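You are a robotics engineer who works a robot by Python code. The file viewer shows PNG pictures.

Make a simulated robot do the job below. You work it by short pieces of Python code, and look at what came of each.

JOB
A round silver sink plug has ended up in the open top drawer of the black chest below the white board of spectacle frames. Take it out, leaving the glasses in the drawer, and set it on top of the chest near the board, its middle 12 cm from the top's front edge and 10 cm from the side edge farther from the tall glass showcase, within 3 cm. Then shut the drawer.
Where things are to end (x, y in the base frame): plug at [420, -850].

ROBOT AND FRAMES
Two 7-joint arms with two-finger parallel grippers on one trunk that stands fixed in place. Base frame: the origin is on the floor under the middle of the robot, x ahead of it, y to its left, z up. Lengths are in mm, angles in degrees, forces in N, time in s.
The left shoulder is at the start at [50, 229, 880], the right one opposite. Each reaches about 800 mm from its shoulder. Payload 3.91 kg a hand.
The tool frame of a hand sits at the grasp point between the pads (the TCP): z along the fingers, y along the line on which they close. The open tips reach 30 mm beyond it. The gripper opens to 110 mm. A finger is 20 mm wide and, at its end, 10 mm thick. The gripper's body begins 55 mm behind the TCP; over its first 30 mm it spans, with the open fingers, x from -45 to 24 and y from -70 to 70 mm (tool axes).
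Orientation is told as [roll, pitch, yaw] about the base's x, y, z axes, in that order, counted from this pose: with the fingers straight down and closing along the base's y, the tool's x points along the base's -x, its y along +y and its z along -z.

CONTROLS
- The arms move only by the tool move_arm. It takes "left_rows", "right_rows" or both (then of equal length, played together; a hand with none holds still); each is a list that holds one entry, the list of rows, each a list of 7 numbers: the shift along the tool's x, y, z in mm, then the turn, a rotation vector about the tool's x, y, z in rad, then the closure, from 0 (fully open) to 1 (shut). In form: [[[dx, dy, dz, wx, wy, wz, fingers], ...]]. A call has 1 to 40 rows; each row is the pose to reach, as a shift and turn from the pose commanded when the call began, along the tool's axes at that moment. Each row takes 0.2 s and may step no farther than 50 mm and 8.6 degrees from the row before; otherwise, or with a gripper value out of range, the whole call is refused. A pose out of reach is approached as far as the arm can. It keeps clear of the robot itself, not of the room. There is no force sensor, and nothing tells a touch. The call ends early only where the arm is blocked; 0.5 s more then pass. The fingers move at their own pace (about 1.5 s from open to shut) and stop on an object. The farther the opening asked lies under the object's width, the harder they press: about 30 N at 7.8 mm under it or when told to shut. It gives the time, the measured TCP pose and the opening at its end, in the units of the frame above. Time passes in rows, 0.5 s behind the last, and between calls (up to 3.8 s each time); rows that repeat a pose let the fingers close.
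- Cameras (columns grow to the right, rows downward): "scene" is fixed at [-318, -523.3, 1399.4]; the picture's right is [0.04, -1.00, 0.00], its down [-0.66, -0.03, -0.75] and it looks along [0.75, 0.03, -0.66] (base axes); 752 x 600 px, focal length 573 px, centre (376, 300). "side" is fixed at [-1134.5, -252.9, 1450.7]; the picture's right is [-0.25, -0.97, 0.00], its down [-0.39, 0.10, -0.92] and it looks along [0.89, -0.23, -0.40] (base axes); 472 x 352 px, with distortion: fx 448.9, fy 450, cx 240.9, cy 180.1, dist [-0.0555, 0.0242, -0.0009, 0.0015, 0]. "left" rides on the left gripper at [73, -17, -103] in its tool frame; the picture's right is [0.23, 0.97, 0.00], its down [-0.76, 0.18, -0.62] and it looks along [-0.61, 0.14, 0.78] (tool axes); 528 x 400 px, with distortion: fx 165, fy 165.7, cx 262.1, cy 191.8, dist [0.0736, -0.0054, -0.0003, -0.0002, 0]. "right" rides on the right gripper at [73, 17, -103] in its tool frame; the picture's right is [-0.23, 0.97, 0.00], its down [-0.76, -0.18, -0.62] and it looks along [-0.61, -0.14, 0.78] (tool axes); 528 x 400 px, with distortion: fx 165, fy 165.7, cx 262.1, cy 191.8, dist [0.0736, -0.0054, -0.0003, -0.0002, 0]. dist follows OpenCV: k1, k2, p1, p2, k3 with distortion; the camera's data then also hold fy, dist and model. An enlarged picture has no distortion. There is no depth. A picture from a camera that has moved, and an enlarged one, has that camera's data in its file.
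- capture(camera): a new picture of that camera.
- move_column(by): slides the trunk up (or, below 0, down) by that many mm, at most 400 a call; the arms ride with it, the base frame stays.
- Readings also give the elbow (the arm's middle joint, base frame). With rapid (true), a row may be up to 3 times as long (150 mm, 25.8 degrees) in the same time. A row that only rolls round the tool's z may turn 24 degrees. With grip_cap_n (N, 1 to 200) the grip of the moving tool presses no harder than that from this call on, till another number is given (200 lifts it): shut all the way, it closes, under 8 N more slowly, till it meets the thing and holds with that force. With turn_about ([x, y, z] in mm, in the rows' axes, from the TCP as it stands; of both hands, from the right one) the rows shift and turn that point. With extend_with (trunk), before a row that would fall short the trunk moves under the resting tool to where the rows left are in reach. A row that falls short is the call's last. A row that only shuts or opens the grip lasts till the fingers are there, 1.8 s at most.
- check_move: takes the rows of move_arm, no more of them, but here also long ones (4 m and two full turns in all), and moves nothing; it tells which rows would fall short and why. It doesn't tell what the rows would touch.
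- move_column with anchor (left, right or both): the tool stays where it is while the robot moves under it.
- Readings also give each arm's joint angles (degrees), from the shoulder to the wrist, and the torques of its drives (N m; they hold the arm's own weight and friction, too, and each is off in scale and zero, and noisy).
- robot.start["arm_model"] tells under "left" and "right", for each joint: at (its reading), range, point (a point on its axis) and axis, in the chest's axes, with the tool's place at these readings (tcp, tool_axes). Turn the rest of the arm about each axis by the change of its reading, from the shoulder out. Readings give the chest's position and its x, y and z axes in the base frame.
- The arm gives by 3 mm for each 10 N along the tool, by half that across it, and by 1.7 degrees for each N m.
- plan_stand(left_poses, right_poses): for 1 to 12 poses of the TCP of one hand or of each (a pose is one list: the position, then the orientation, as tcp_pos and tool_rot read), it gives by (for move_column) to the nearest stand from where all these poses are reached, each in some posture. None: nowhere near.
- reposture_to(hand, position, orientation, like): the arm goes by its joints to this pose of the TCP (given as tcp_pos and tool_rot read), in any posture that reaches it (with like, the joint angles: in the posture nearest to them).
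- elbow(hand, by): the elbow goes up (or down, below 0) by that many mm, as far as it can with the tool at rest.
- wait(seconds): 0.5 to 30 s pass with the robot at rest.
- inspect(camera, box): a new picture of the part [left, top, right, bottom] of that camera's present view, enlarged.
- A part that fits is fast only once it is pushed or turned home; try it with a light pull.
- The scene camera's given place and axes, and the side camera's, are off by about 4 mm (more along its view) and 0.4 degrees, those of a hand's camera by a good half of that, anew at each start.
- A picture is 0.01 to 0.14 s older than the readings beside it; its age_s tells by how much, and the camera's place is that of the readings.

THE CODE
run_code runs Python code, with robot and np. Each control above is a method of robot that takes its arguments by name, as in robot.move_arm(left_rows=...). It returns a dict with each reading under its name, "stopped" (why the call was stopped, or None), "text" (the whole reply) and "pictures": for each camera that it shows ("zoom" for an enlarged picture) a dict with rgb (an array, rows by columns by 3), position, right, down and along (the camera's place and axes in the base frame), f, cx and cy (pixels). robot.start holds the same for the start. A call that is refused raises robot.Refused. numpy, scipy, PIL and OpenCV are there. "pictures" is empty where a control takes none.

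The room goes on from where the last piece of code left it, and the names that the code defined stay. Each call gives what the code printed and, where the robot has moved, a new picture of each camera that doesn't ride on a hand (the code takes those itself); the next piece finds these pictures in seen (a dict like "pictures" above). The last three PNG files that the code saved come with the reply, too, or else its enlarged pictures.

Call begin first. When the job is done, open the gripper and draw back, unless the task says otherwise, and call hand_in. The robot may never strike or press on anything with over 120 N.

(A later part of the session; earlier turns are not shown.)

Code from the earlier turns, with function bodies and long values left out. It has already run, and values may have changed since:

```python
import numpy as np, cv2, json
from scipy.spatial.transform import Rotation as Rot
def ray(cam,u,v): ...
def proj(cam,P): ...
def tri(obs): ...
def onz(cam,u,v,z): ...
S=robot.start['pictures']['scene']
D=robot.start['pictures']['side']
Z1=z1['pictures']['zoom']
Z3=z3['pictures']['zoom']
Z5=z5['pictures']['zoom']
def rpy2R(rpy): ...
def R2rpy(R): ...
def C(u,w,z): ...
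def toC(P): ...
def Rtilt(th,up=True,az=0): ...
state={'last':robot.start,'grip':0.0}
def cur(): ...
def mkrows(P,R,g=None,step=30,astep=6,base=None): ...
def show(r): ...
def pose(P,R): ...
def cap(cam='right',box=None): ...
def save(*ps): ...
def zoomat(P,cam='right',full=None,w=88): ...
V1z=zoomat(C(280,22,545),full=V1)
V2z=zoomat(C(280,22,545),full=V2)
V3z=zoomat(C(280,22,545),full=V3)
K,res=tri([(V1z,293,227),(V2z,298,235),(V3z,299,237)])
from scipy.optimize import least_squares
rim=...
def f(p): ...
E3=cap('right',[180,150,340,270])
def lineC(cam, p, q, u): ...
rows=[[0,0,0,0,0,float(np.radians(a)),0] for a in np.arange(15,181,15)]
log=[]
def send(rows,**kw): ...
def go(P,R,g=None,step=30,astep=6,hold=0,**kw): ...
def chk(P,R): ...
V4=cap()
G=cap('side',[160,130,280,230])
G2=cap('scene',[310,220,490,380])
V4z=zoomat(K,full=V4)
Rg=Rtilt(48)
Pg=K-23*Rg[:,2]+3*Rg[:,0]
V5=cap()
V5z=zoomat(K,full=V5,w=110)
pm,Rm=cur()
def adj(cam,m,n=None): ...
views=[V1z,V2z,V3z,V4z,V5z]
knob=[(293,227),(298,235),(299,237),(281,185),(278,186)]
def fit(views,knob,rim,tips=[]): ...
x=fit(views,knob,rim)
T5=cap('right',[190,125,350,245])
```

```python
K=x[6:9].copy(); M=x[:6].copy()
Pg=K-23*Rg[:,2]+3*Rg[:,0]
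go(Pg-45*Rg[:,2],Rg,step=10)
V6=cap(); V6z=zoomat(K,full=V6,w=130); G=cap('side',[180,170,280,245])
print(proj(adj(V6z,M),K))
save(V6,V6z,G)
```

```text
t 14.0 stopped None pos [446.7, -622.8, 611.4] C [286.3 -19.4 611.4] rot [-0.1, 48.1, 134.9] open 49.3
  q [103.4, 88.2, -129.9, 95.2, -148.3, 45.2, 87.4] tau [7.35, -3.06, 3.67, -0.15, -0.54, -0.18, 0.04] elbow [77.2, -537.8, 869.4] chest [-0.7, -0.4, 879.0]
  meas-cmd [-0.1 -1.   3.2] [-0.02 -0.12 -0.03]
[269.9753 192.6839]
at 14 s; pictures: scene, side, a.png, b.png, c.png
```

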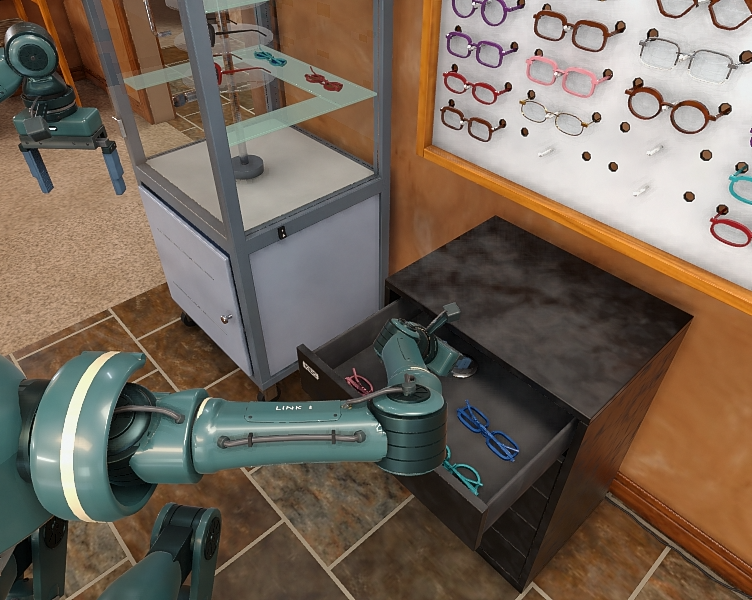

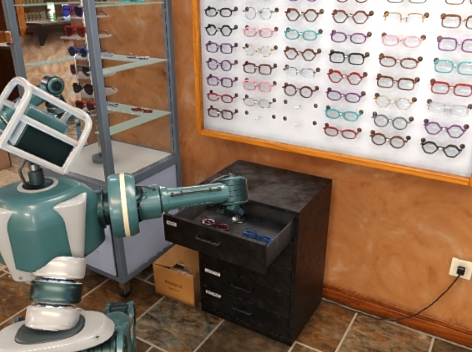

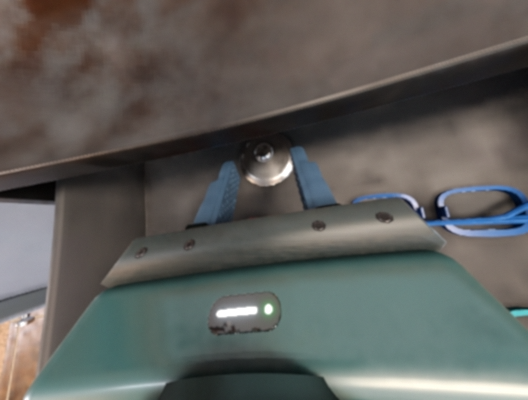

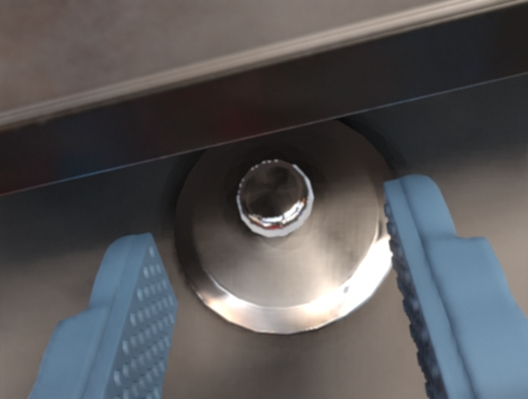

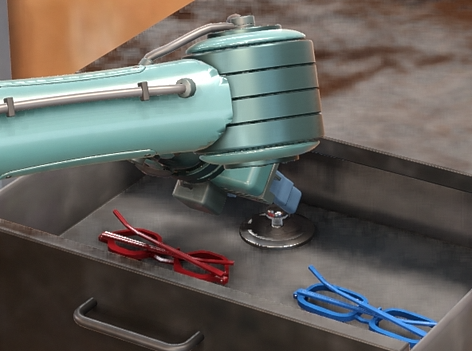

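```python
views.append(V6z); knob.append((275,198)); rim[5]=[(175,235),(195,298),(240,327),(285,334),(350,313),(378,283),(205,152),(345,124)]
x=fit(views,knob,rim); K=x[6:9].copy(); M=x[:6].copy()
A=lambda c,i=None: adj(c,M,None if i is None else x[11+6*i:17+6*i])
Lu=[lineC(A(V1z,0),(0,397),(528,308),287),lineC(A(E3,2),(67,197),(528,113),287),lineC(A(V4z,3),(0,162),(528,30),287),lineC(A(V5z,4),(0,78),(290,1),287),lineC(A(V6z,5),(0,129),(528,6),287)]
Ll=[lineC(A(V1z,0),(0,362),(528,273),287),lineC(A(V4z,3),(0,195),(528,70),287),lineC(A(V5z,4),(0,138),(528,6),287),lineC(A(V6z,5),(0,194),(528,74),287)]
for L in (Lu,Ll):
    L=np.array(L); s=np.linalg.lstsq(L[:,:2],L[:,2],rcond=None)[0]; print('edge',s,(L[:,:2]@s-L[:,2]).round(1))
    Pg=K-23*Rg[:,2]+3*Rg[:,0]
    print(' in tool at grasp',Rg.T@(C(287,*s)-Pg))
print(x[11+30:17+30])
```

```text
mount [-1.59  0.91  0.14 -0.11 -0.12  0.07] knob [286.8  27.8 560.9] +- [1.3 1.1 2.4] rim [542.8  34.5] cost 6.515050803730935
edge [ -0.6504 664.1083] [-0.4  0.   0.2 -0.2 -0.4]
 in tool at grasp [ 54.682   -0.1554 -67.1994]
edge [ -0.1282 647.4619] [-0.1  0.1 -0.1 -0.1]
 in tool at grasp [ 42.6607  -0.1554 -55.6728]
[ 0.4128 -0.0736  0.1562 -0.0223 -0.0905  0.0132]
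at 14 s; pictures: none, as the robot has not moved
```

```python
off=np.mean([l[0] for l in log],axis=0); print(off)
state['cmd']=(state['cmd'][0]+off,state['cmd'][1]); log.clear()
go(Pg-20*Rg[:,2],Rg,step=7)
V7=cap(); V7z=zoomat(K,full=V7,w=130)
print(proj(adj(V7z,M),K))
go(Pg,Rg,step=5)
sd=cap('side'); G=zoomat(K,'side',sd,w=70); sc=cap('scene'); G2=zoomat(K,'scene',sc,w=125)
save(V7z,G,G2)
```

```text
[-0.8457 -0.8422  1.9256]
t 15.3 stopped None pos [460.8, -634.5, 591.4] C [288.   -1.2 591.4] rot [-0.2, 48.1, 134.9] open 49.3
  q [99.7, 83.7, -130.0, 89.1, -148.0, 40.9, 90.4] tau [8.62, -2.07, 3.49, -0.74, -0.47, -0.1, 0.06] elbow [102.3, -537.8, 868.3] chest [-0.8, 1.0, 874.0]
  meas-cmd [ 1.5  0.1 -0.5] [ 0.02 -0.17  0.05]
[274.0871 193.5159]
t 16.5 stopped None pos [469.6, -645.7, 578.9] C [286.3  12.9 578.9] rot [-0.1, 48.1, 135.0] open 49.3
  q [96.7, 80.4, -130.6, 83.8, -147.8, 37.1, 92.7] tau [8.69, -2.18, 3.27, -1.1, -0.48, -0.11, 0.07] elbow [118.1, -531.9, 867.7] chest [-0.7, 0.9, 874.1]
  meas-cmd [-0.2 -0.5  0.4] [-0.02 -0.12  0.07]
at 16 s; pictures: scene, side, a.png, b.png, c.png
```

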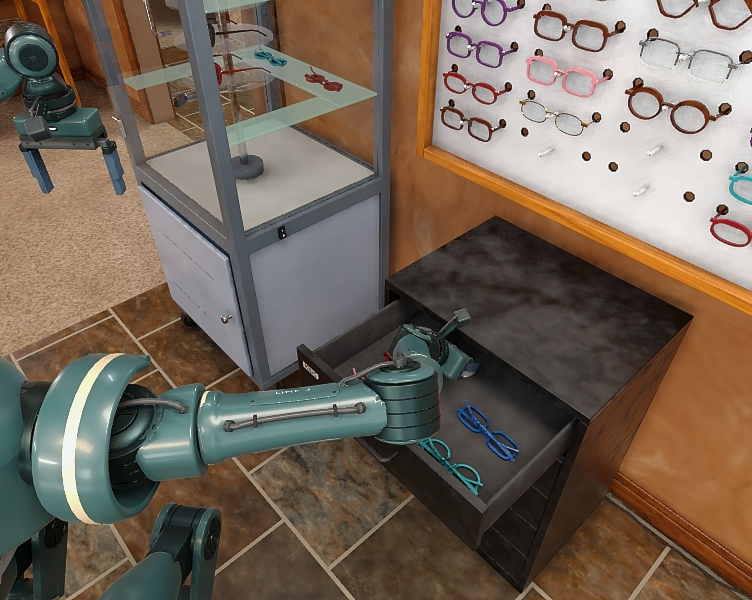

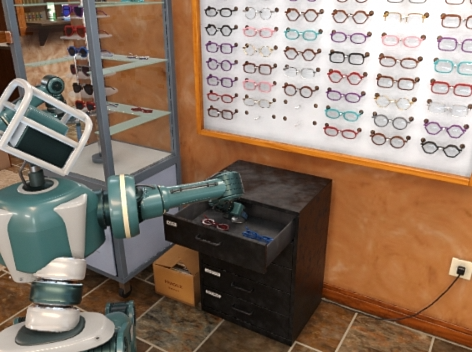

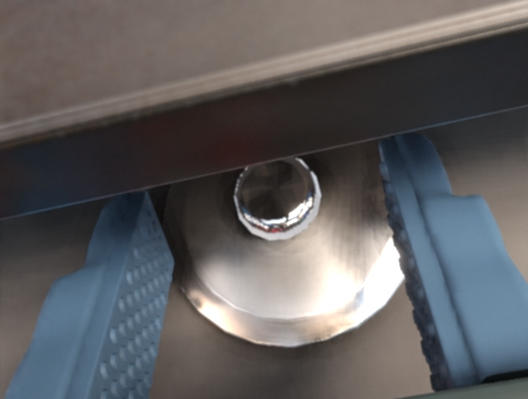

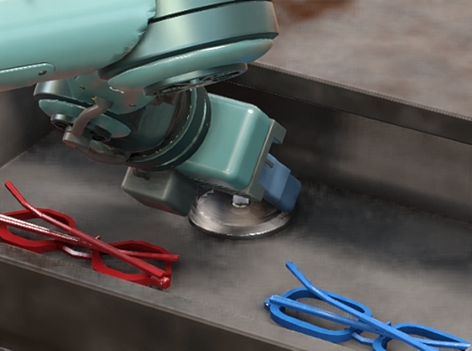

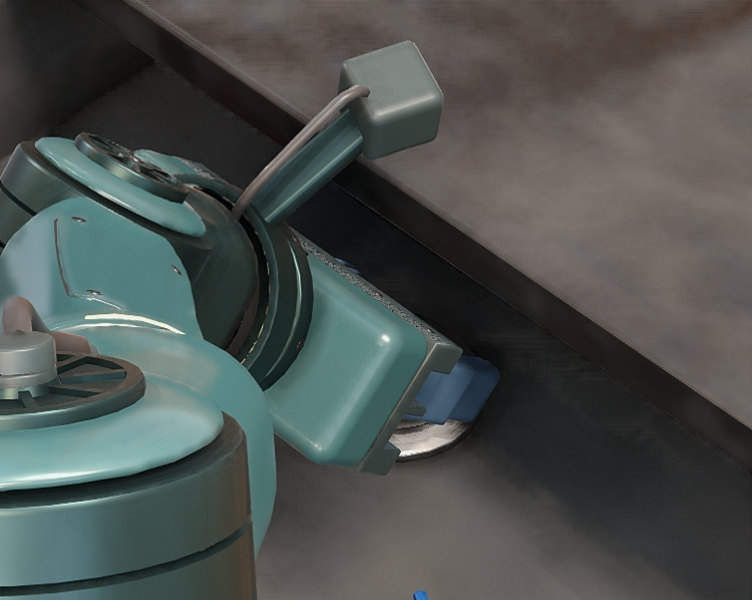

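```python
send([[0,0,0,0,0,0,1.0]]*3,grip_cap_n=20)
V8=cap(); G=zoomat(K,'side',sd,w=70); G2=zoomat(K,'scene',sc,w=125)
save(V8,G,G2)
```

```text
t 18.4 stopped None pos [469.6, -645.8, 578.7] C [286.2  13.  578.7] rot [-0.1, 48.1, 135.0] open 19.7
  q [96.8, 80.5, -130.4, 83.9, -147.7, 37.2, 92.5] tau [9.15, -1.74, 3.26, -0.9, -0.39, 0.0, 0.04] elbow [117.3, -527.1, 871.2] chest [-0.7, 0.9, 874.1]
  meas-cmd [-0.2 -0.6  0.2] [-0.02 -0.12  0.07]
at 18 s; pictures: scene, side, a.png, b.png, c.png
```

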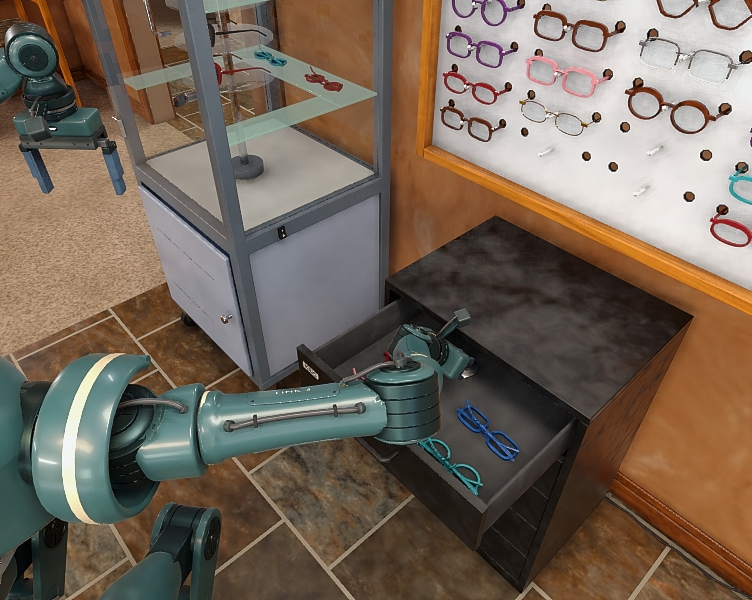

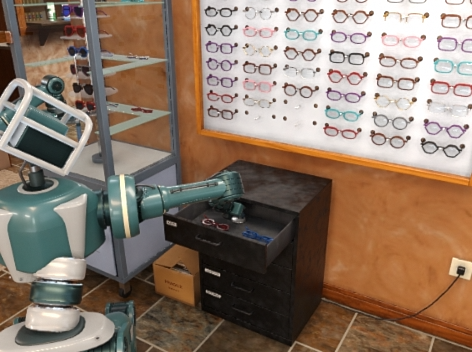

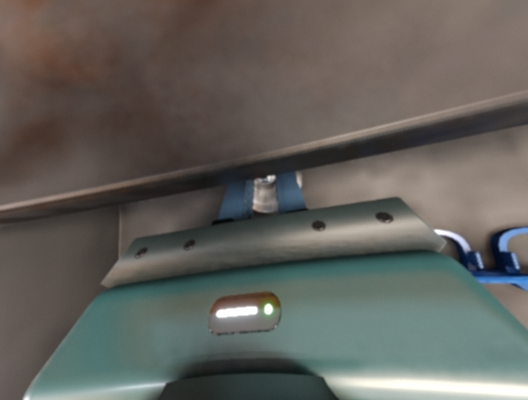

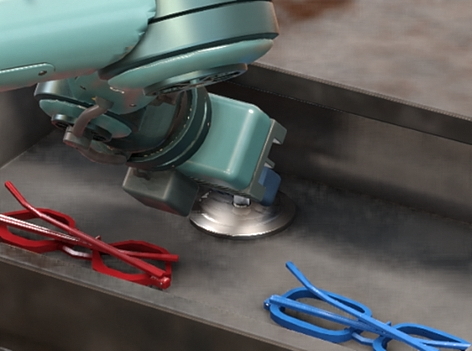

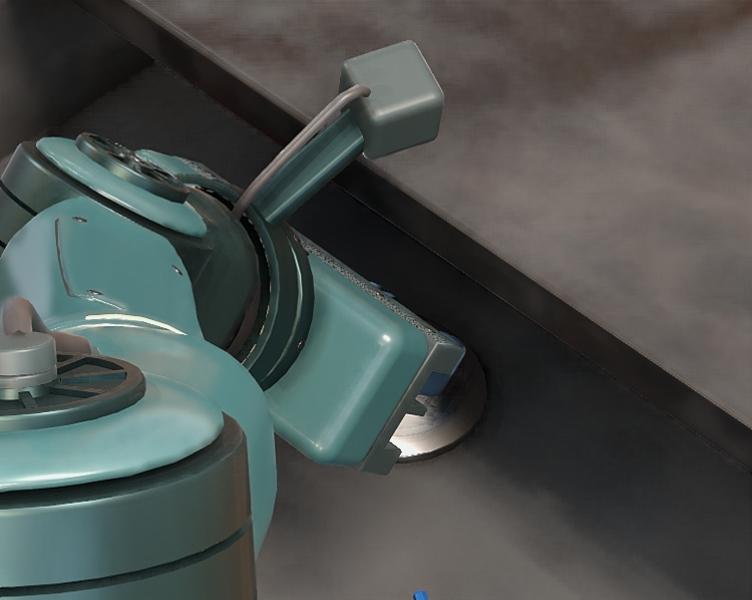

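```python
go(Pg-45*Rg[:,2],Rg,step=6)
V9=cap(); pm,Rm=cur(); Kh=pm+Rm@np.array([-3,0,23]); V9z=zoomat(Kh,full=V9,w=130); G=zoomat(Kh,'side',sd,w=70)
print(proj(adj(V9z,M),Kh))
save(V9,V9z,G)
```

```text
t 20.3 stopped None pos [447.5, -621.9, 607.5] C [287.5 -19.5 607.5] rot [-0.1, 48.1, 134.9] open 19.7
  q [101.0, 88.3, -126.9, 95.6, -148.1, 45.8, 87.0] tau [7.92, -2.83, 3.92, -0.47, -0.49, -0.1, -0.01] elbow [76.4, -537.5, 866.3] chest [-0.7, 0.9, 874.1]
  meas-cmd [ 1.3 -0.4 -1.1] [-0.02 -0.12 -0.03]
[275.9244 194.7907]
at 20 s; pictures: scene, side, a.png, b.png, c.png
```

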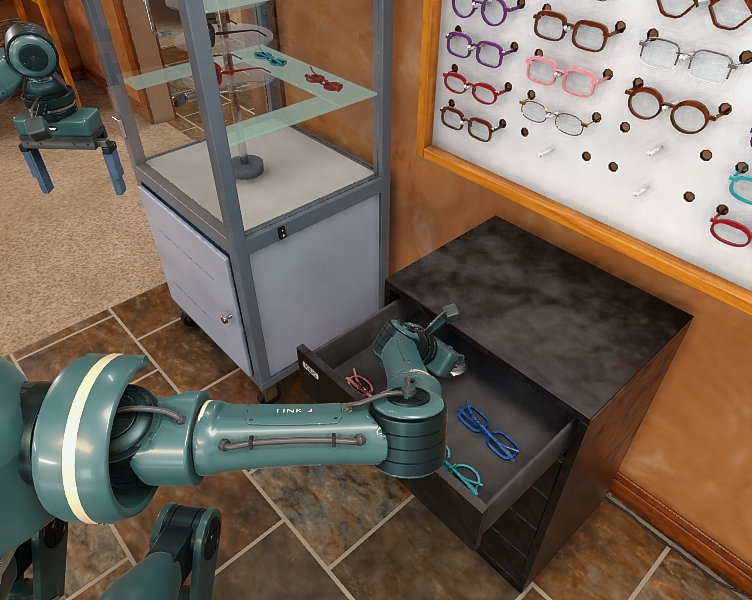

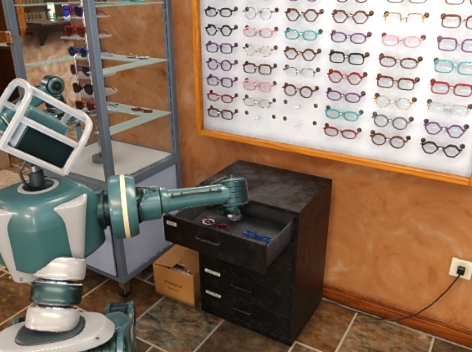

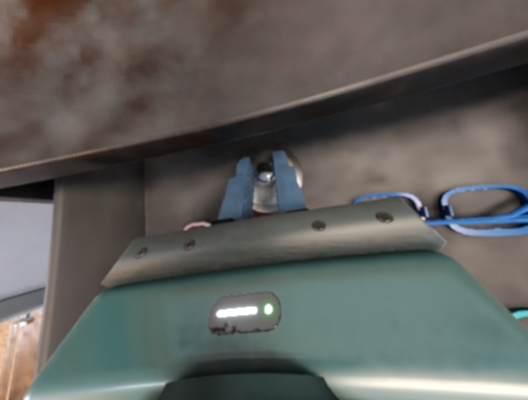

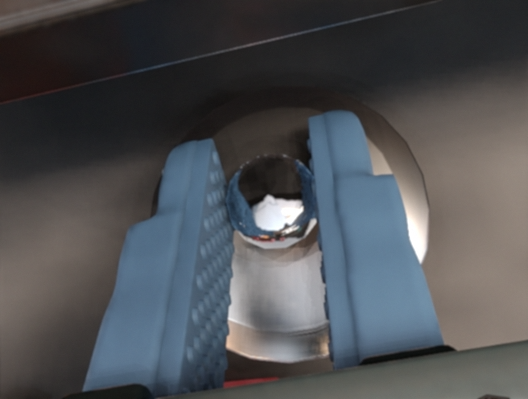

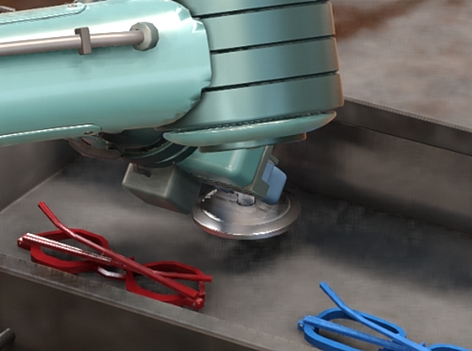

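```python
go(Pg-135*Rg[:,2],Rg,step=12)
go(C(280,-90,745),Rg,step=15)
Rp=Rtilt(48,True,-15)
hold=np.array([-3,0,23.])
Kt=np.array([419,-850,685.])
Pp=Kt-Rp@hold
print(Pp,toC(Pp))
chk(Pp+[0,0,40],Rp)
V10=cap(); pm,Rm=cur(); Kh=pm+Rm@hold; V10z=zoomat(Kh,full=V10,w=130); G=zoomat(Kh,'scene',sc,w=125)
save(V10,V10z,G)
```

```text
t 22.3 stopped None pos [400.1, -574.4, 668.6] C [287.6 -86.6 668.6] rot [-0.1, 48.1, 135.0] open 19.7
  q [104.4, 101.0, -117.6, 115.5, -146.4, 61.0, 78.4] tau [5.02, -3.11, 3.95, 0.36, -0.59, -0.16, 0.02] elbow [10.1, -536.9, 855.5] chest [-0.7, 0.9, 874.1]
  meas-cmd [ 1.2 -0.2 -0.2] [-0.02 -0.12  0.07]
t 23.8 stopped None pos [393.6, -576.3, 745.1] C [281.6 -89.9 745.1] rot [-0.1, 48.1, 135.0] open 19.7
  q [107.5, 103.7, -104.7, 118.3, -135.5, 70.9, 66.0] tau [4.67, -3.64, 3.9, 0.17, -0.67, -0.39, 0.08] elbow [-0.5, -534.7, 851.9] chest [-0.7, 0.9, 874.1]
  meas-cmd [1.3 1.1 0.1] [-0.02 -0.12  0.07]
[ 411.4576 -836.9362  702.6194] [109.9692 107.0505 702.6194]
every row is in reach
at 24 s; pictures: scene, side, a.png, b.png, c.png
```

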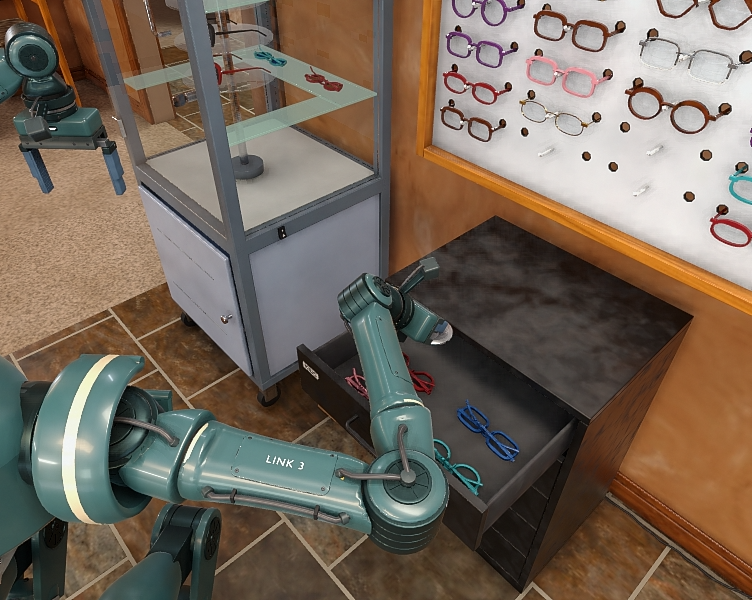

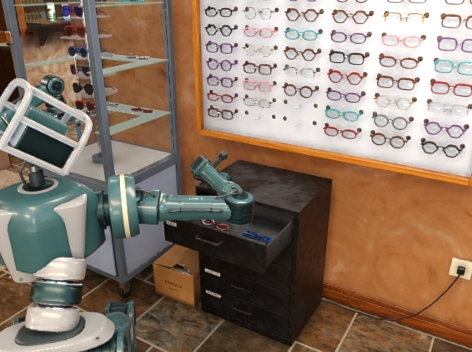

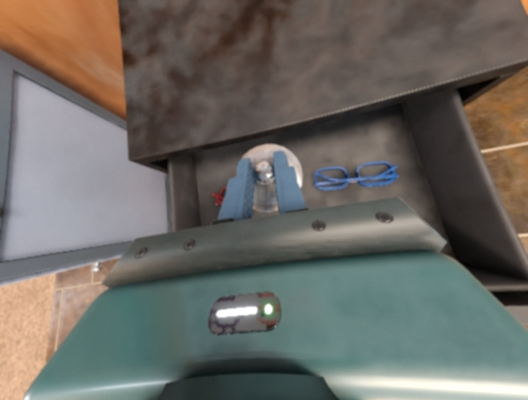

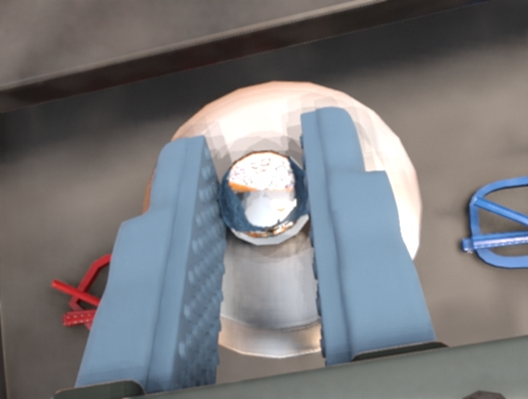

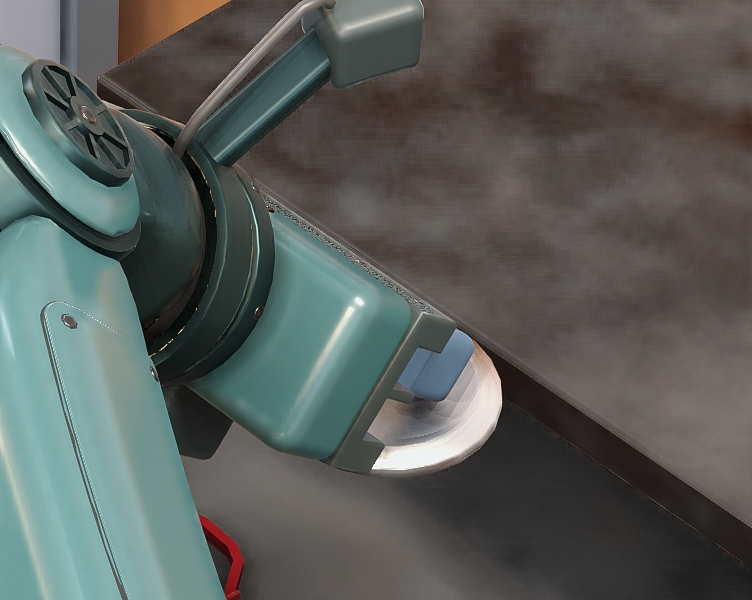

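```python
go(Pp+[0,0,35],Rp,step=18)
V11=cap(); pm,Rm=cur(); Kh=pm+Rm@hold; V11z=cap('right',[130,60,528,360]); G=zoomat(Kh,'scene',sc,w=125); G2=zoomat(Kh,'side',sd,w=70)
save(V11,G,G2)
```

```text
t 27.3 stopped None pos [411.2, -836.4, 739.3] C [110.2 106.5 739.3] rot [0.2, 48.4, 119.9] open 19.7
  q [98.4, 84.4, -101.9, 52.0, -115.8, 46.5, 39.6] tau [8.13, -3.04, 3.14, -0.46, -0.34, -0.74, -0.02] elbow [99.3, -537.2, 877.9] chest [-0.8, 0.9, 874.1]
  meas-cmd [-0.3  0.5  1.7] [-0.41 -0.08 -0.25]
at 27 s; pictures: scene, side, a.png, b.png, c.png
```

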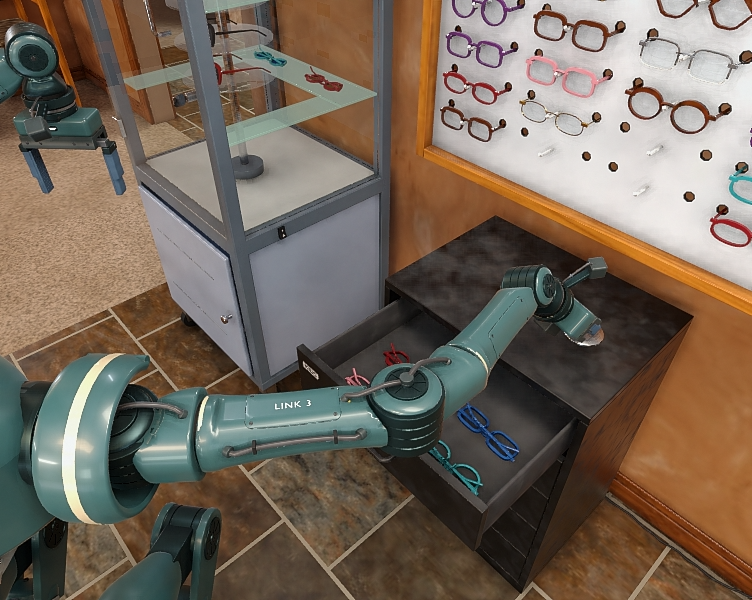

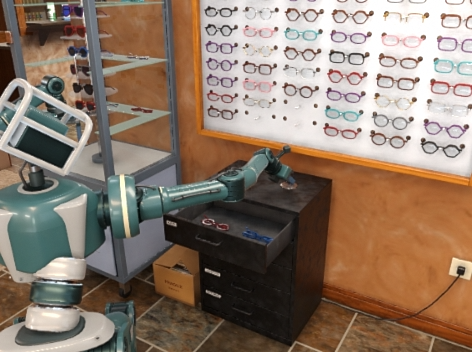

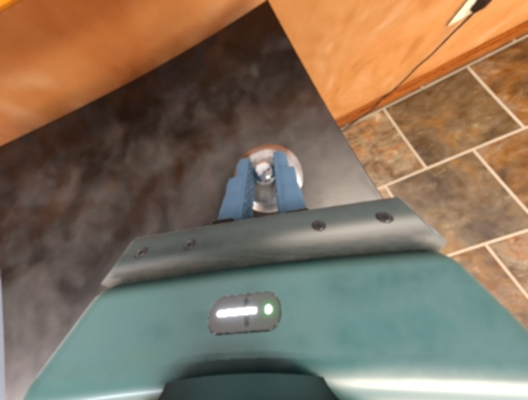

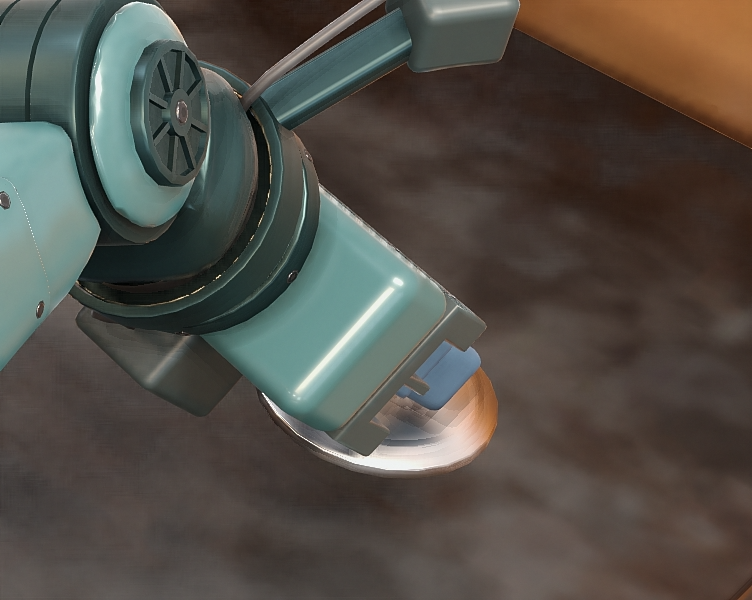

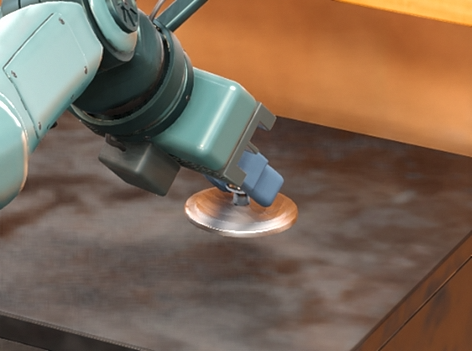

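```python
c=adj(V11,M)
for uv in ((269,1),(339,126),(385,197)): print('side edge',toC(onz(c,*uv,664)))
c=adj(V10,M)
print('FL',toC(onz(c,129,159,664)))
print('plug rim centre expected',Kh-[0,0,19.5],'tri',tri([(G,378,400),(G2,241,211)]))
print('FR,BR two-cam',tri([(Z3,466,508),(Z5,359,155)]),tri([(Z3,693,281),(Z5,441,73)]))
print('in drawer: expected',K-[0,0,19.5],tri([(Z1,394,196),(Z5,208,173)]))
go(Pp+[0,0,6],Rp,step=6)
pm,Rm=cur(); Kh=pm+Rm@hold; Kf=Kh.copy()
H1=zoomat(Kf,'scene',sc,w=125); H2=zoomat(Kf,'side',sd,w=70); H3=cap('right',[200,120,330,218])
save(H1,H2,H3)
```

```text
side edge [  4.9891 356.3279 664.    ]
side edge [  5.305  150.2332 664.    ]
side edge [  4.0151  55.71   664.    ]
FL [485.8488   3.6424 664.    ]
plug rim centre expected [ 418.7111 -849.6233  702.2864] tri (array([ 383.8892, -840.8028,  717.2131]), [1.9, 1.9])
FR,BR two-cam (array([ 240.6225, -830.658 ,  672.3464]), [1.0, 1.0]) (array([  478.1749, -1071.9414,   678.2252]), [0.5, 0.5])
in drawer: expected [ 480.4741 -655.8185  541.387 ] (array([ 453.6571, -654.6676,  552.3398]), [2.6, 2.6])
t 28.5 stopped None pos [412.9, -837.6, 708.9] C [110.5 108.5 708.9] rot [0.2, 48.4, 119.9] open 19.7
  q [93.8, 83.7, -103.8, 51.2, -114.3, 41.8, 42.8] tau [7.89, -1.33, 3.0, -0.78, -0.4, -0.73, 0.02] elbow [105.4, -536.1, 872.4] chest [-0.6, 0.8, 874.1]
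  meas-cmd [ 1.4 -0.7  0.3] [-0.41 -0.08 -0.25]
at 29 s; pictures: scene, side, a.png, b.png, c.png
```

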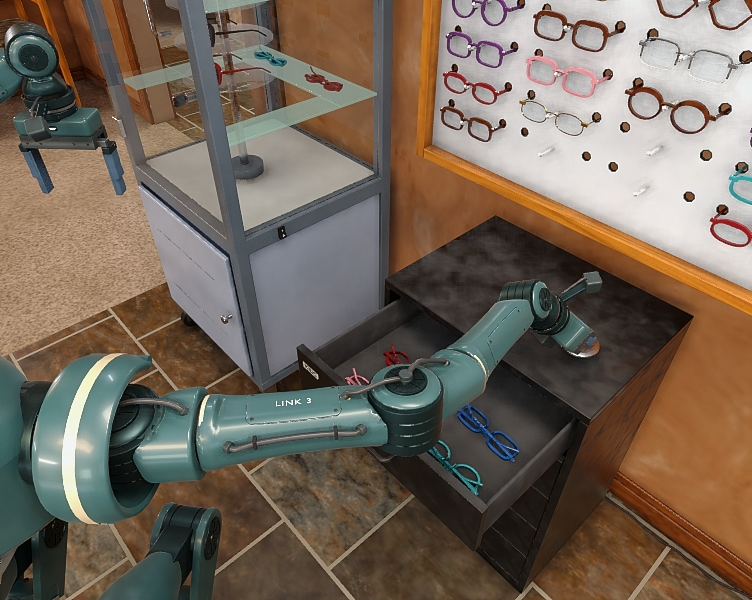

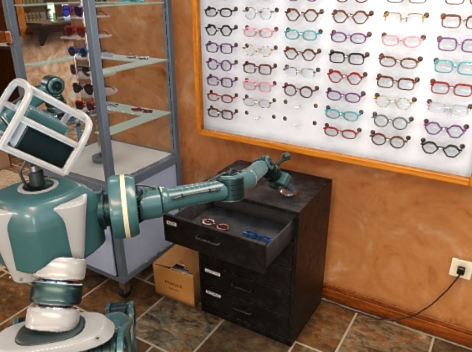

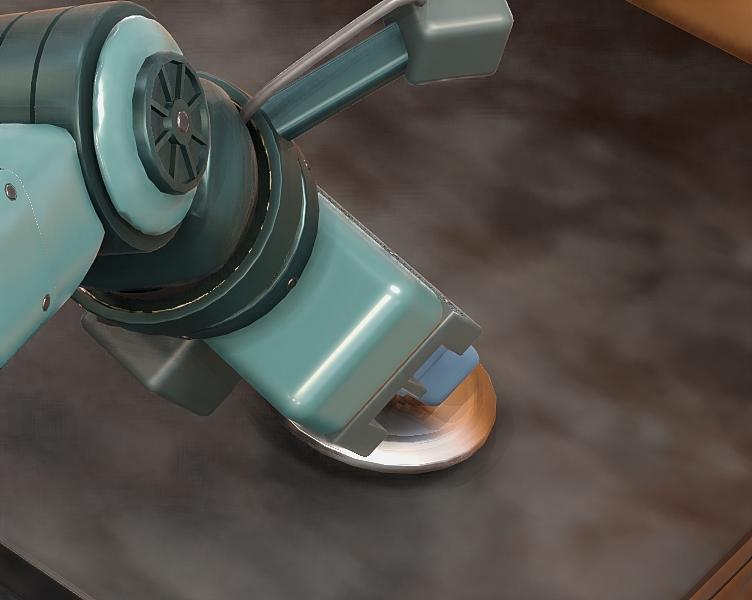

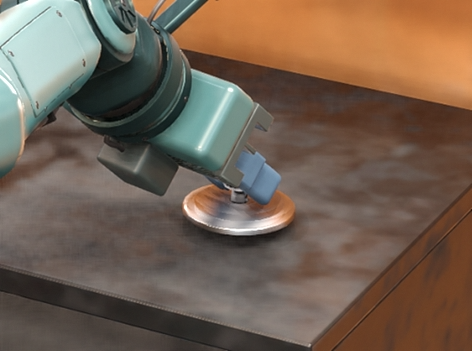

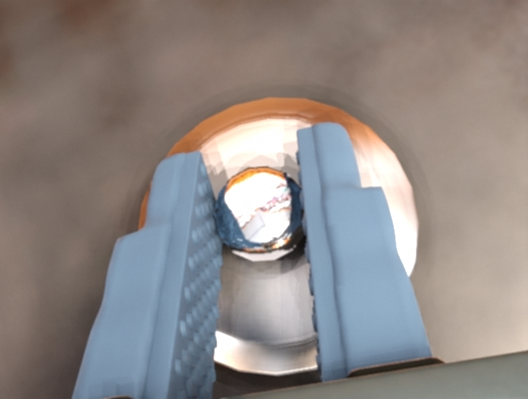

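```python
def rimy(z):
    g=z['rgb'].astype(float).mean(2)[440:510,385:415].mean(1); d=-np.diff(g); i=int(np.argmax(d))
    w=np.clip(d[i-2:i+3],0,None); return 440+(w*np.arange(i-2,i+3)).sum()/w.sum()
ys=[rimy(H1)]; print(ys)
for dz in (4,2,0,-2):
    go(Pp+[0,0,dz],Rp,hold=1)
    h=zoomat(Kf,'scene',sc,w=125); ys.append(rimy(h)); print(dz,np.round(ys,1))
    if ys[-1]-ys[-2]<2.0: break
H2=zoomat(Kf,'side',sd,w=70); H3=cap('right',[200,120,330,218])
save(h,H2,H3)
```

```text
[np.float64(464.7194121945279)]
t 29.0 stopped None pos [413.6, -836.5, 707.2] C [111.8 108.3 707.2] rot [0.2, 48.4, 119.9] open 19.7
  q [93.4, 83.6, -103.9, 51.2, -114.2, 41.4, 43.1] tau [7.66, -1.47, 2.92, -1.13, -0.39, -0.6, 0.06] elbow [105.4, -536.1, 872.4] chest [-0.6, 0.8, 874.1]
  meas-cmd [2.1 0.4 0.6] [-0.41 -0.08 -0.25]
4 [464.7 473.3]
t 29.5 stopped None pos [413.0, -836.2, 704.0] C [111.6 107.6 704. ] rot [0.2, 48.4, 119.9] open 19.7
  q [93.0, 83.6, -104.0, 51.0, -114.1, 41.0, 43.3] tau [7.74, -1.33, 2.87, -0.97, -0.33, -0.72, 0.02] elbow [105.4, -536.6, 872.1] chest [-0.7, 0.8, 874.1]
  meas-cmd [ 1.5  0.7 -0.6] [-0.41 -0.08 -0.25]
2 [464.7 473.3 477.9]
t 30.2 stopped None pos [411.9, -836.6, 703.3] C [110.5 107.1 703.3] rot [0.2, 48.4, 119.9] open 19.7
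  q [92.8, 83.8, -104.1, 51.3, -114.2, 40.8, 43.5] tau [7.45, -1.5, 2.95, -1.1, -0.28, -0.64, -0.01] elbow [101.5, -533.3, 873.4] chest [-0.7, 0.9, 874.1]
  meas-cmd [0.4 0.3 0.7] [-0.41 -0.08 -0.25]
0 [464.7 473.3 477.9 486.1]
t 30.7 stopped None pos [412.5, -836.9, 701.4] C [110.7 107.8 701.4] rot [0.2, 48.4, 119.9] open 19.7
  q [92.6, 83.7, -104.2, 51.2, -114.1, 40.6, 43.7] tau [7.1, -1.46, 2.76, -1.04, -0.22, -0.71, 0.05] elbow [105.6, -534.3, 869.8] chest [-0.7, 0.9, 874.1]
  meas-cmd [1.  0.  0.8] [-0.41 -0.08 -0.25]
-2 [464.7 473.3 477.9 486.1 488.9]
at 31 s; pictures: scene, side, a.png, b.png, c.png
```

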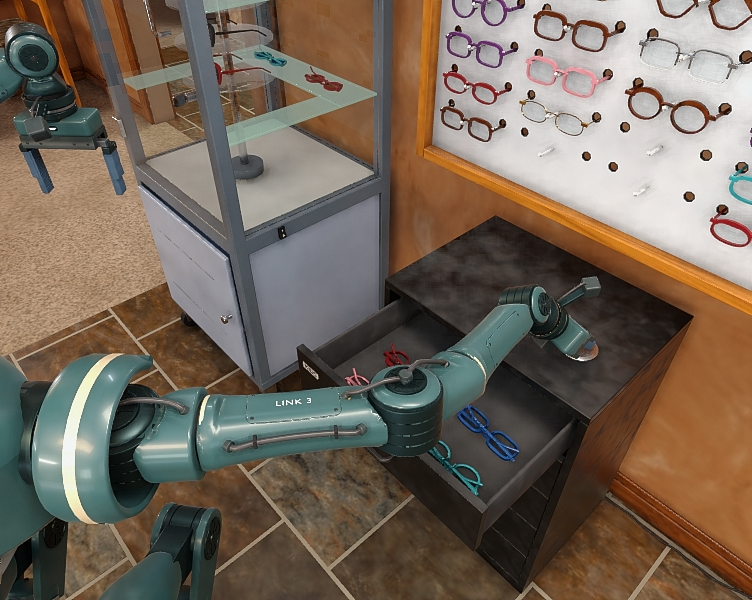

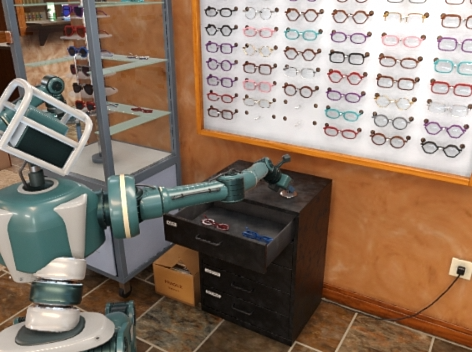

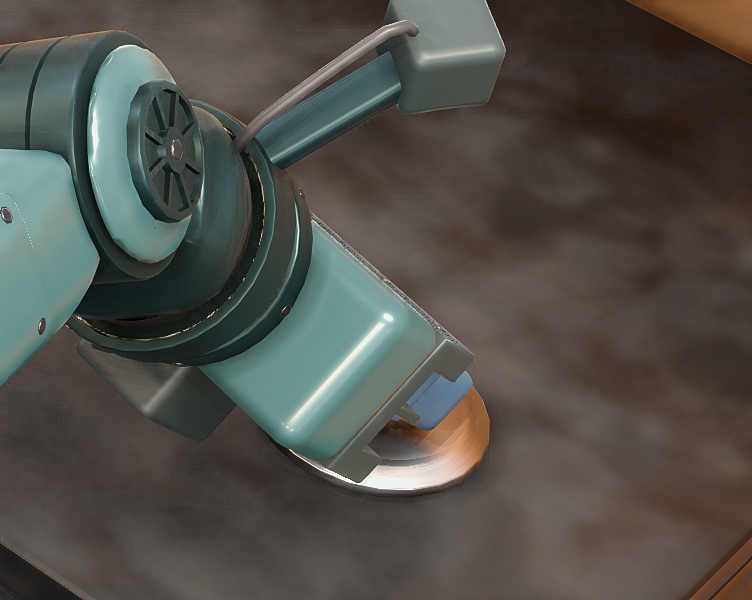

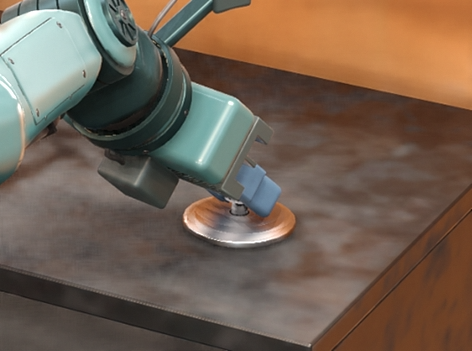

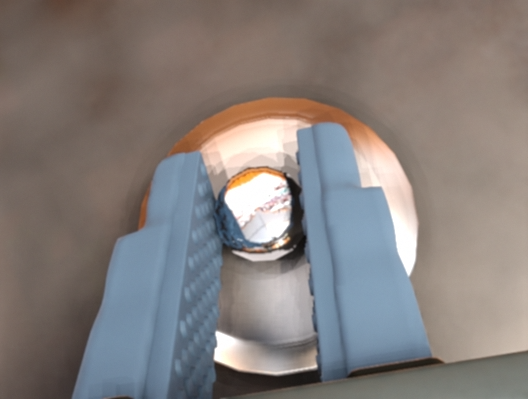

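```python
go(Pp+[0,0,-3.5],Rp,hold=1)
h=zoomat(Kf,'scene',sc,w=125); ys.append(rimy(h)); print(np.round(ys,1))
H2=zoomat(Kf,'side',sd,w=70)
save(h,H2)
```

```text
t 31.2 stopped None pos [412.5, -836.9, 701.2] C [110.7 107.8 701.2] rot [0.1, 48.5, 119.8] open 19.7
  q [92.4, 83.6, -104.2, 51.1, -114.1, 40.3, 43.9] tau [6.46, -0.99, 2.19, -0.18, -0.16, -0.15, 0.02] elbow [105.6, -534.3, 869.8] chest [-0.9, 1.2, 874.2]
  meas-cmd [1.  0.  2.1] [-0.47 -0.19 -0.27]
[464.7 473.3 477.9 486.1 488.9 489.5]
at 31 s; pictures: scene, side, a.png, b.png
```

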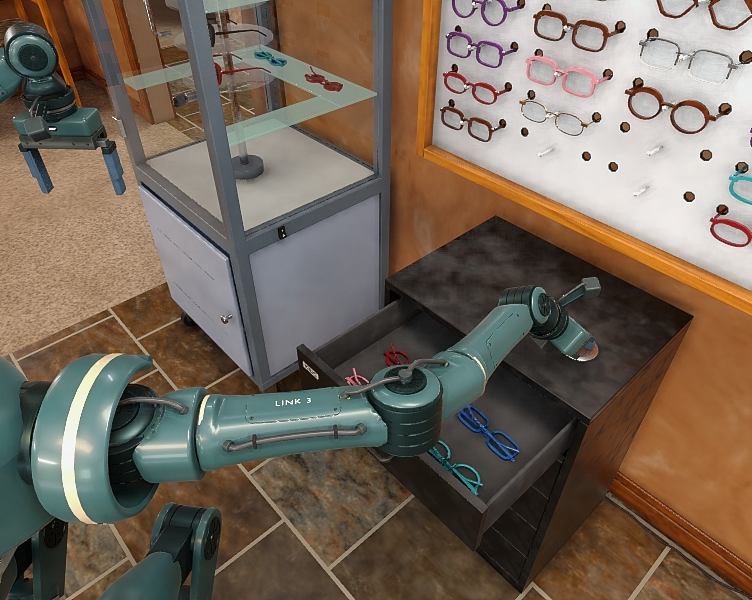

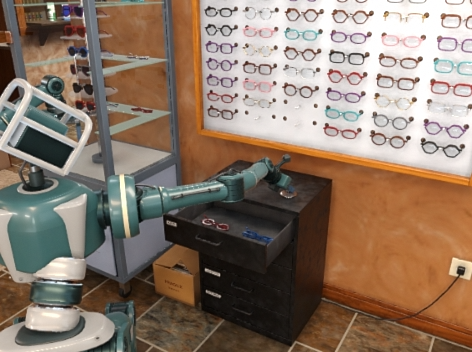

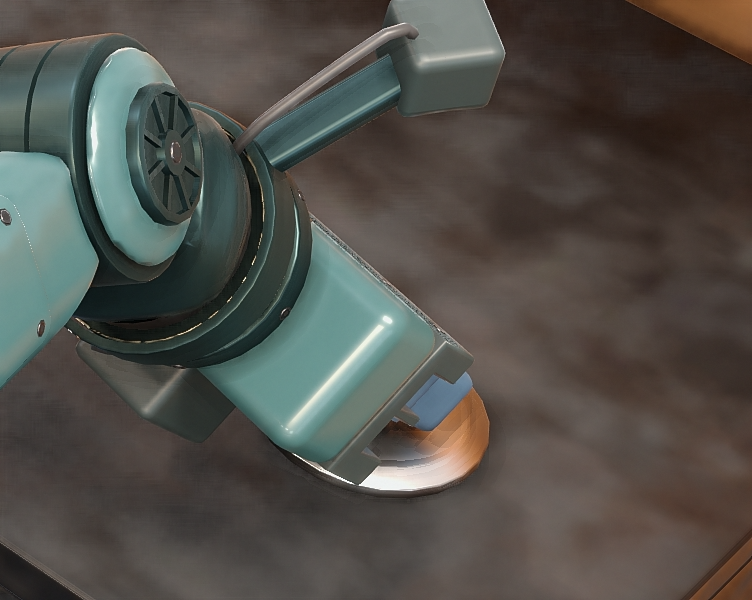

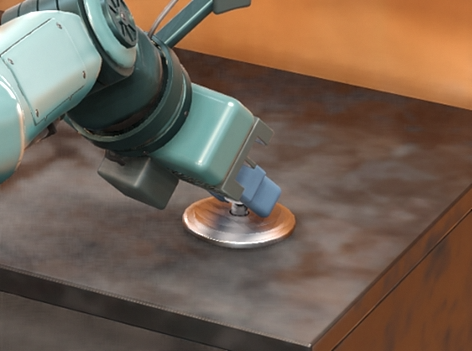

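```python
go(Pp+[0,0,-1.8],Rp)
send([[0,0,0,0,0,0,0.5]]*3)
go(Pp+[0,0,20]-70*Rp[:,2],Rp,step=12)
V12=cap(); V12z=zoomat(Kt,full=V12,w=110); h=zoomat(Kf,'scene',sc,w=125)
save(V12,V12z,h)
```

```text
t 31.5 stopped None pos [412.5, -836.9, 701.3] C [110.7 107.8 701.3] rot [-0.1, 48.5, 119.9] open 19.7
  q [92.4, 83.7, -104.2, 51.2, -114.1, 40.3, 43.9] tau [7.34, -0.68, 2.65, -0.5, -0.1, -0.29, -0.08] elbow [105.6, -534.3, 869.8] chest [-0.8, 1.1, 874.1]
  meas-cmd [1.  0.  0.5] [-0.4  -0.31 -0.03]
t 32.7 stopped None pos [413.0, -837.0, 701.3] C [111.  108.2 701.3] rot [-0.3, 48.1, 119.6] open 55.5
  q [92.4, 83.5, -104.0, 50.7, -113.1, 40.5, 43.1] tau [8.04, -0.99, 2.86, -0.87, -0.31, -0.61, 0.02] elbow [105.6, -534.3, 869.8] chest [-0.7, 0.9, 874.1]
  meas-cmd [ 1.5 -0.1  0.5] [ 0.01 -0.22 -0.18]
t 34.8 stopped None pos [386.3, -791.9, 770.7] C [124.   57.4 770.7] rot [-0.3, 48.1, 119.6] open 55.5
  q [99.9, 94.4, -94.4, 72.6, -125.0, 58.3, 46.5] tau [5.94, -3.3, 3.76, -0.1, -0.35, -0.66, -0.03] elbow [44.0, -541.2, 872.8] chest [-0.7, 0.9, 874.1]
  meas-cmd [ 0.9 -0.   1.2] [ 0.01 -0.22 -0.18]
at 35 s; pictures: scene, side, a.png, b.png, c.png
```

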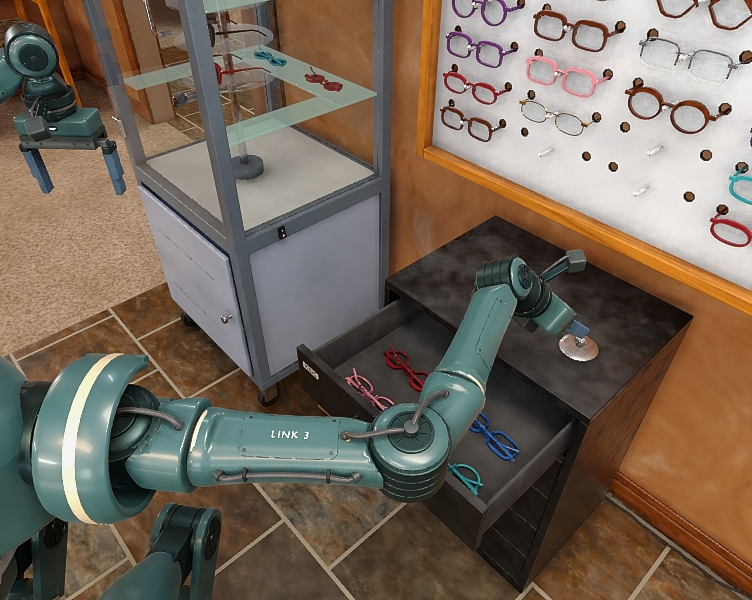

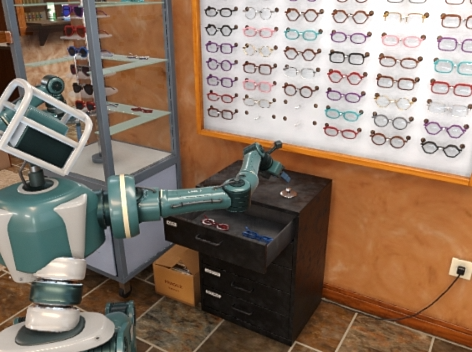

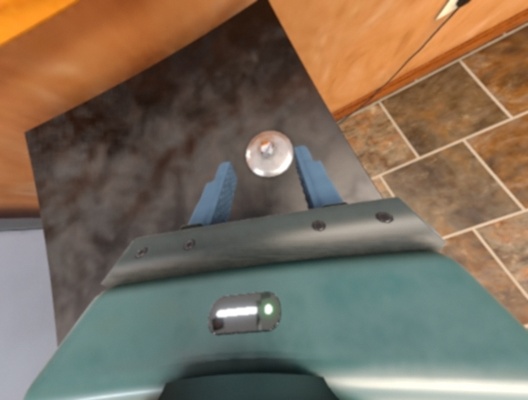

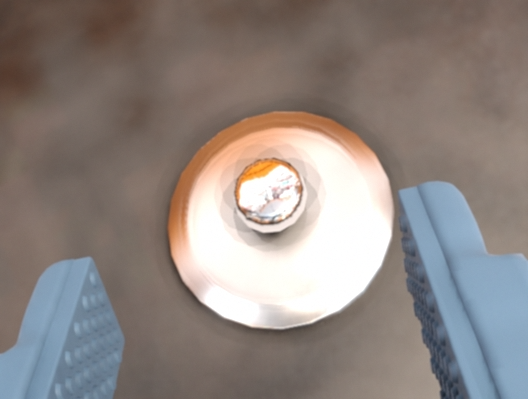

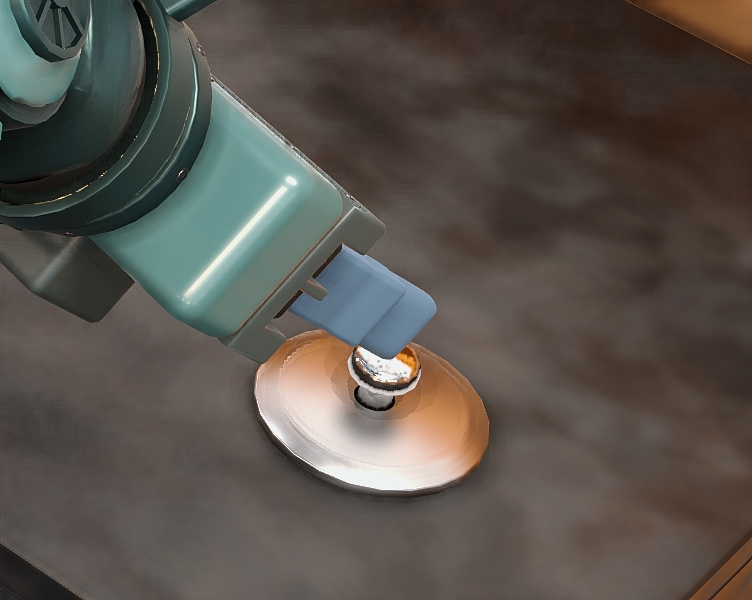

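```python
c=adj(V12z,M)
pts=np.array([onz(c,u,v,665.5) for u,v in [(168,230),(185,283),(250,326),(320,320),(375,277),(394,210),(370,148),(295,111),(225,129),(185,170)]])
s=least_squares(lambda p:np.hypot(pts[:,0]-p[0],pts[:,1]-p[1])-p[2],[419,-850,34]); print('plug',s.x,toC([*s.x[:2],664]))
go(C(243,-130,770),Rtilt(45),g=1.0,step=25)
for th in (30,40,45,55):
    R=Rtilt(th); 
    ps=[C(243,w,628)-R@np.array([10,0,30]) for w in (-275,-120,2)]
    print(th,robot.plan_stand(right_poses=[pose(p,R) for p in ps])['text'])
    chk(ps[0],R)
print('showcase corner',tri([(S,262,390),(D,122,282)]), tri([(S,240,240),(D,113,184)]))
```

```text
plug [ 419.745  -850.3905   34.542 ] [106.3157 122.4241 664.    ]
t 37.1 stopped None pos [338.6, -574.5, 770.1] C [ 244.  -130.   770.1] rot [0.1, 45.0, 135.2] open 0.5
  q [103.6, 112.8, -93.6, 124.6, -127.2, 75.6, 58.5] tau [2.07, -3.07, 3.82, -0.26, -0.43, -0.53, -0.04] elbow [-50.3, -525.8, 849.6] chest [0.1, -0.9, 875.3]
  meas-cmd [0.7 0.8 0.1] [-0.05  0.05  0.13]
30 by: 100.0
right hand would fall short: row 4, 5 (row 4: joint 4 at its end (1 is at the shoulder); short by 16.0 mm and 1.0 degrees; the last pose is in reach with the trunk moved by 100.0 mm; with extend_with the robot looks for a place from which the rows are in reach)
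40 by: 100.0
right hand would fall short: row 4, 5 (row 4: joint 4 at its end (1 is at the shoulder); short by 44.0 mm and 1.0 degrees; the last pose is in reach with the trunk moved by 100.0 mm; with extend_with the robot looks for a place from which the rows are in reach)
45 by: 100.0
right hand would fall short: row 3, 4, 5 (row 3: joint 4 at its end (1 is at the shoulder); short by 10.0 mm and 0.0 degrees; the last pose is in reach with the trunk moved by 100.0 mm; with extend_with the robot looks for a place from which the rows are in reach)
55 by: 100.0
right hand would fall short: row 3, 4, 5 (row 3: joint 4 at its end (1 is at the shoulder); short by 25.0 mm and 1.0 degrees; the last pose is in reach with the trunk moved by 100.0 mm; with extend_with the robot looks for a place from which the rows are in reach)
showcase corner (array([ 722.0163, -144.5717,  131.1197]), [8.6, 8.6]) (array([ 745.9593, -158.1419,  636.4135]), [7.0, 7.0])
at 37 s; pictures: scene, side
```

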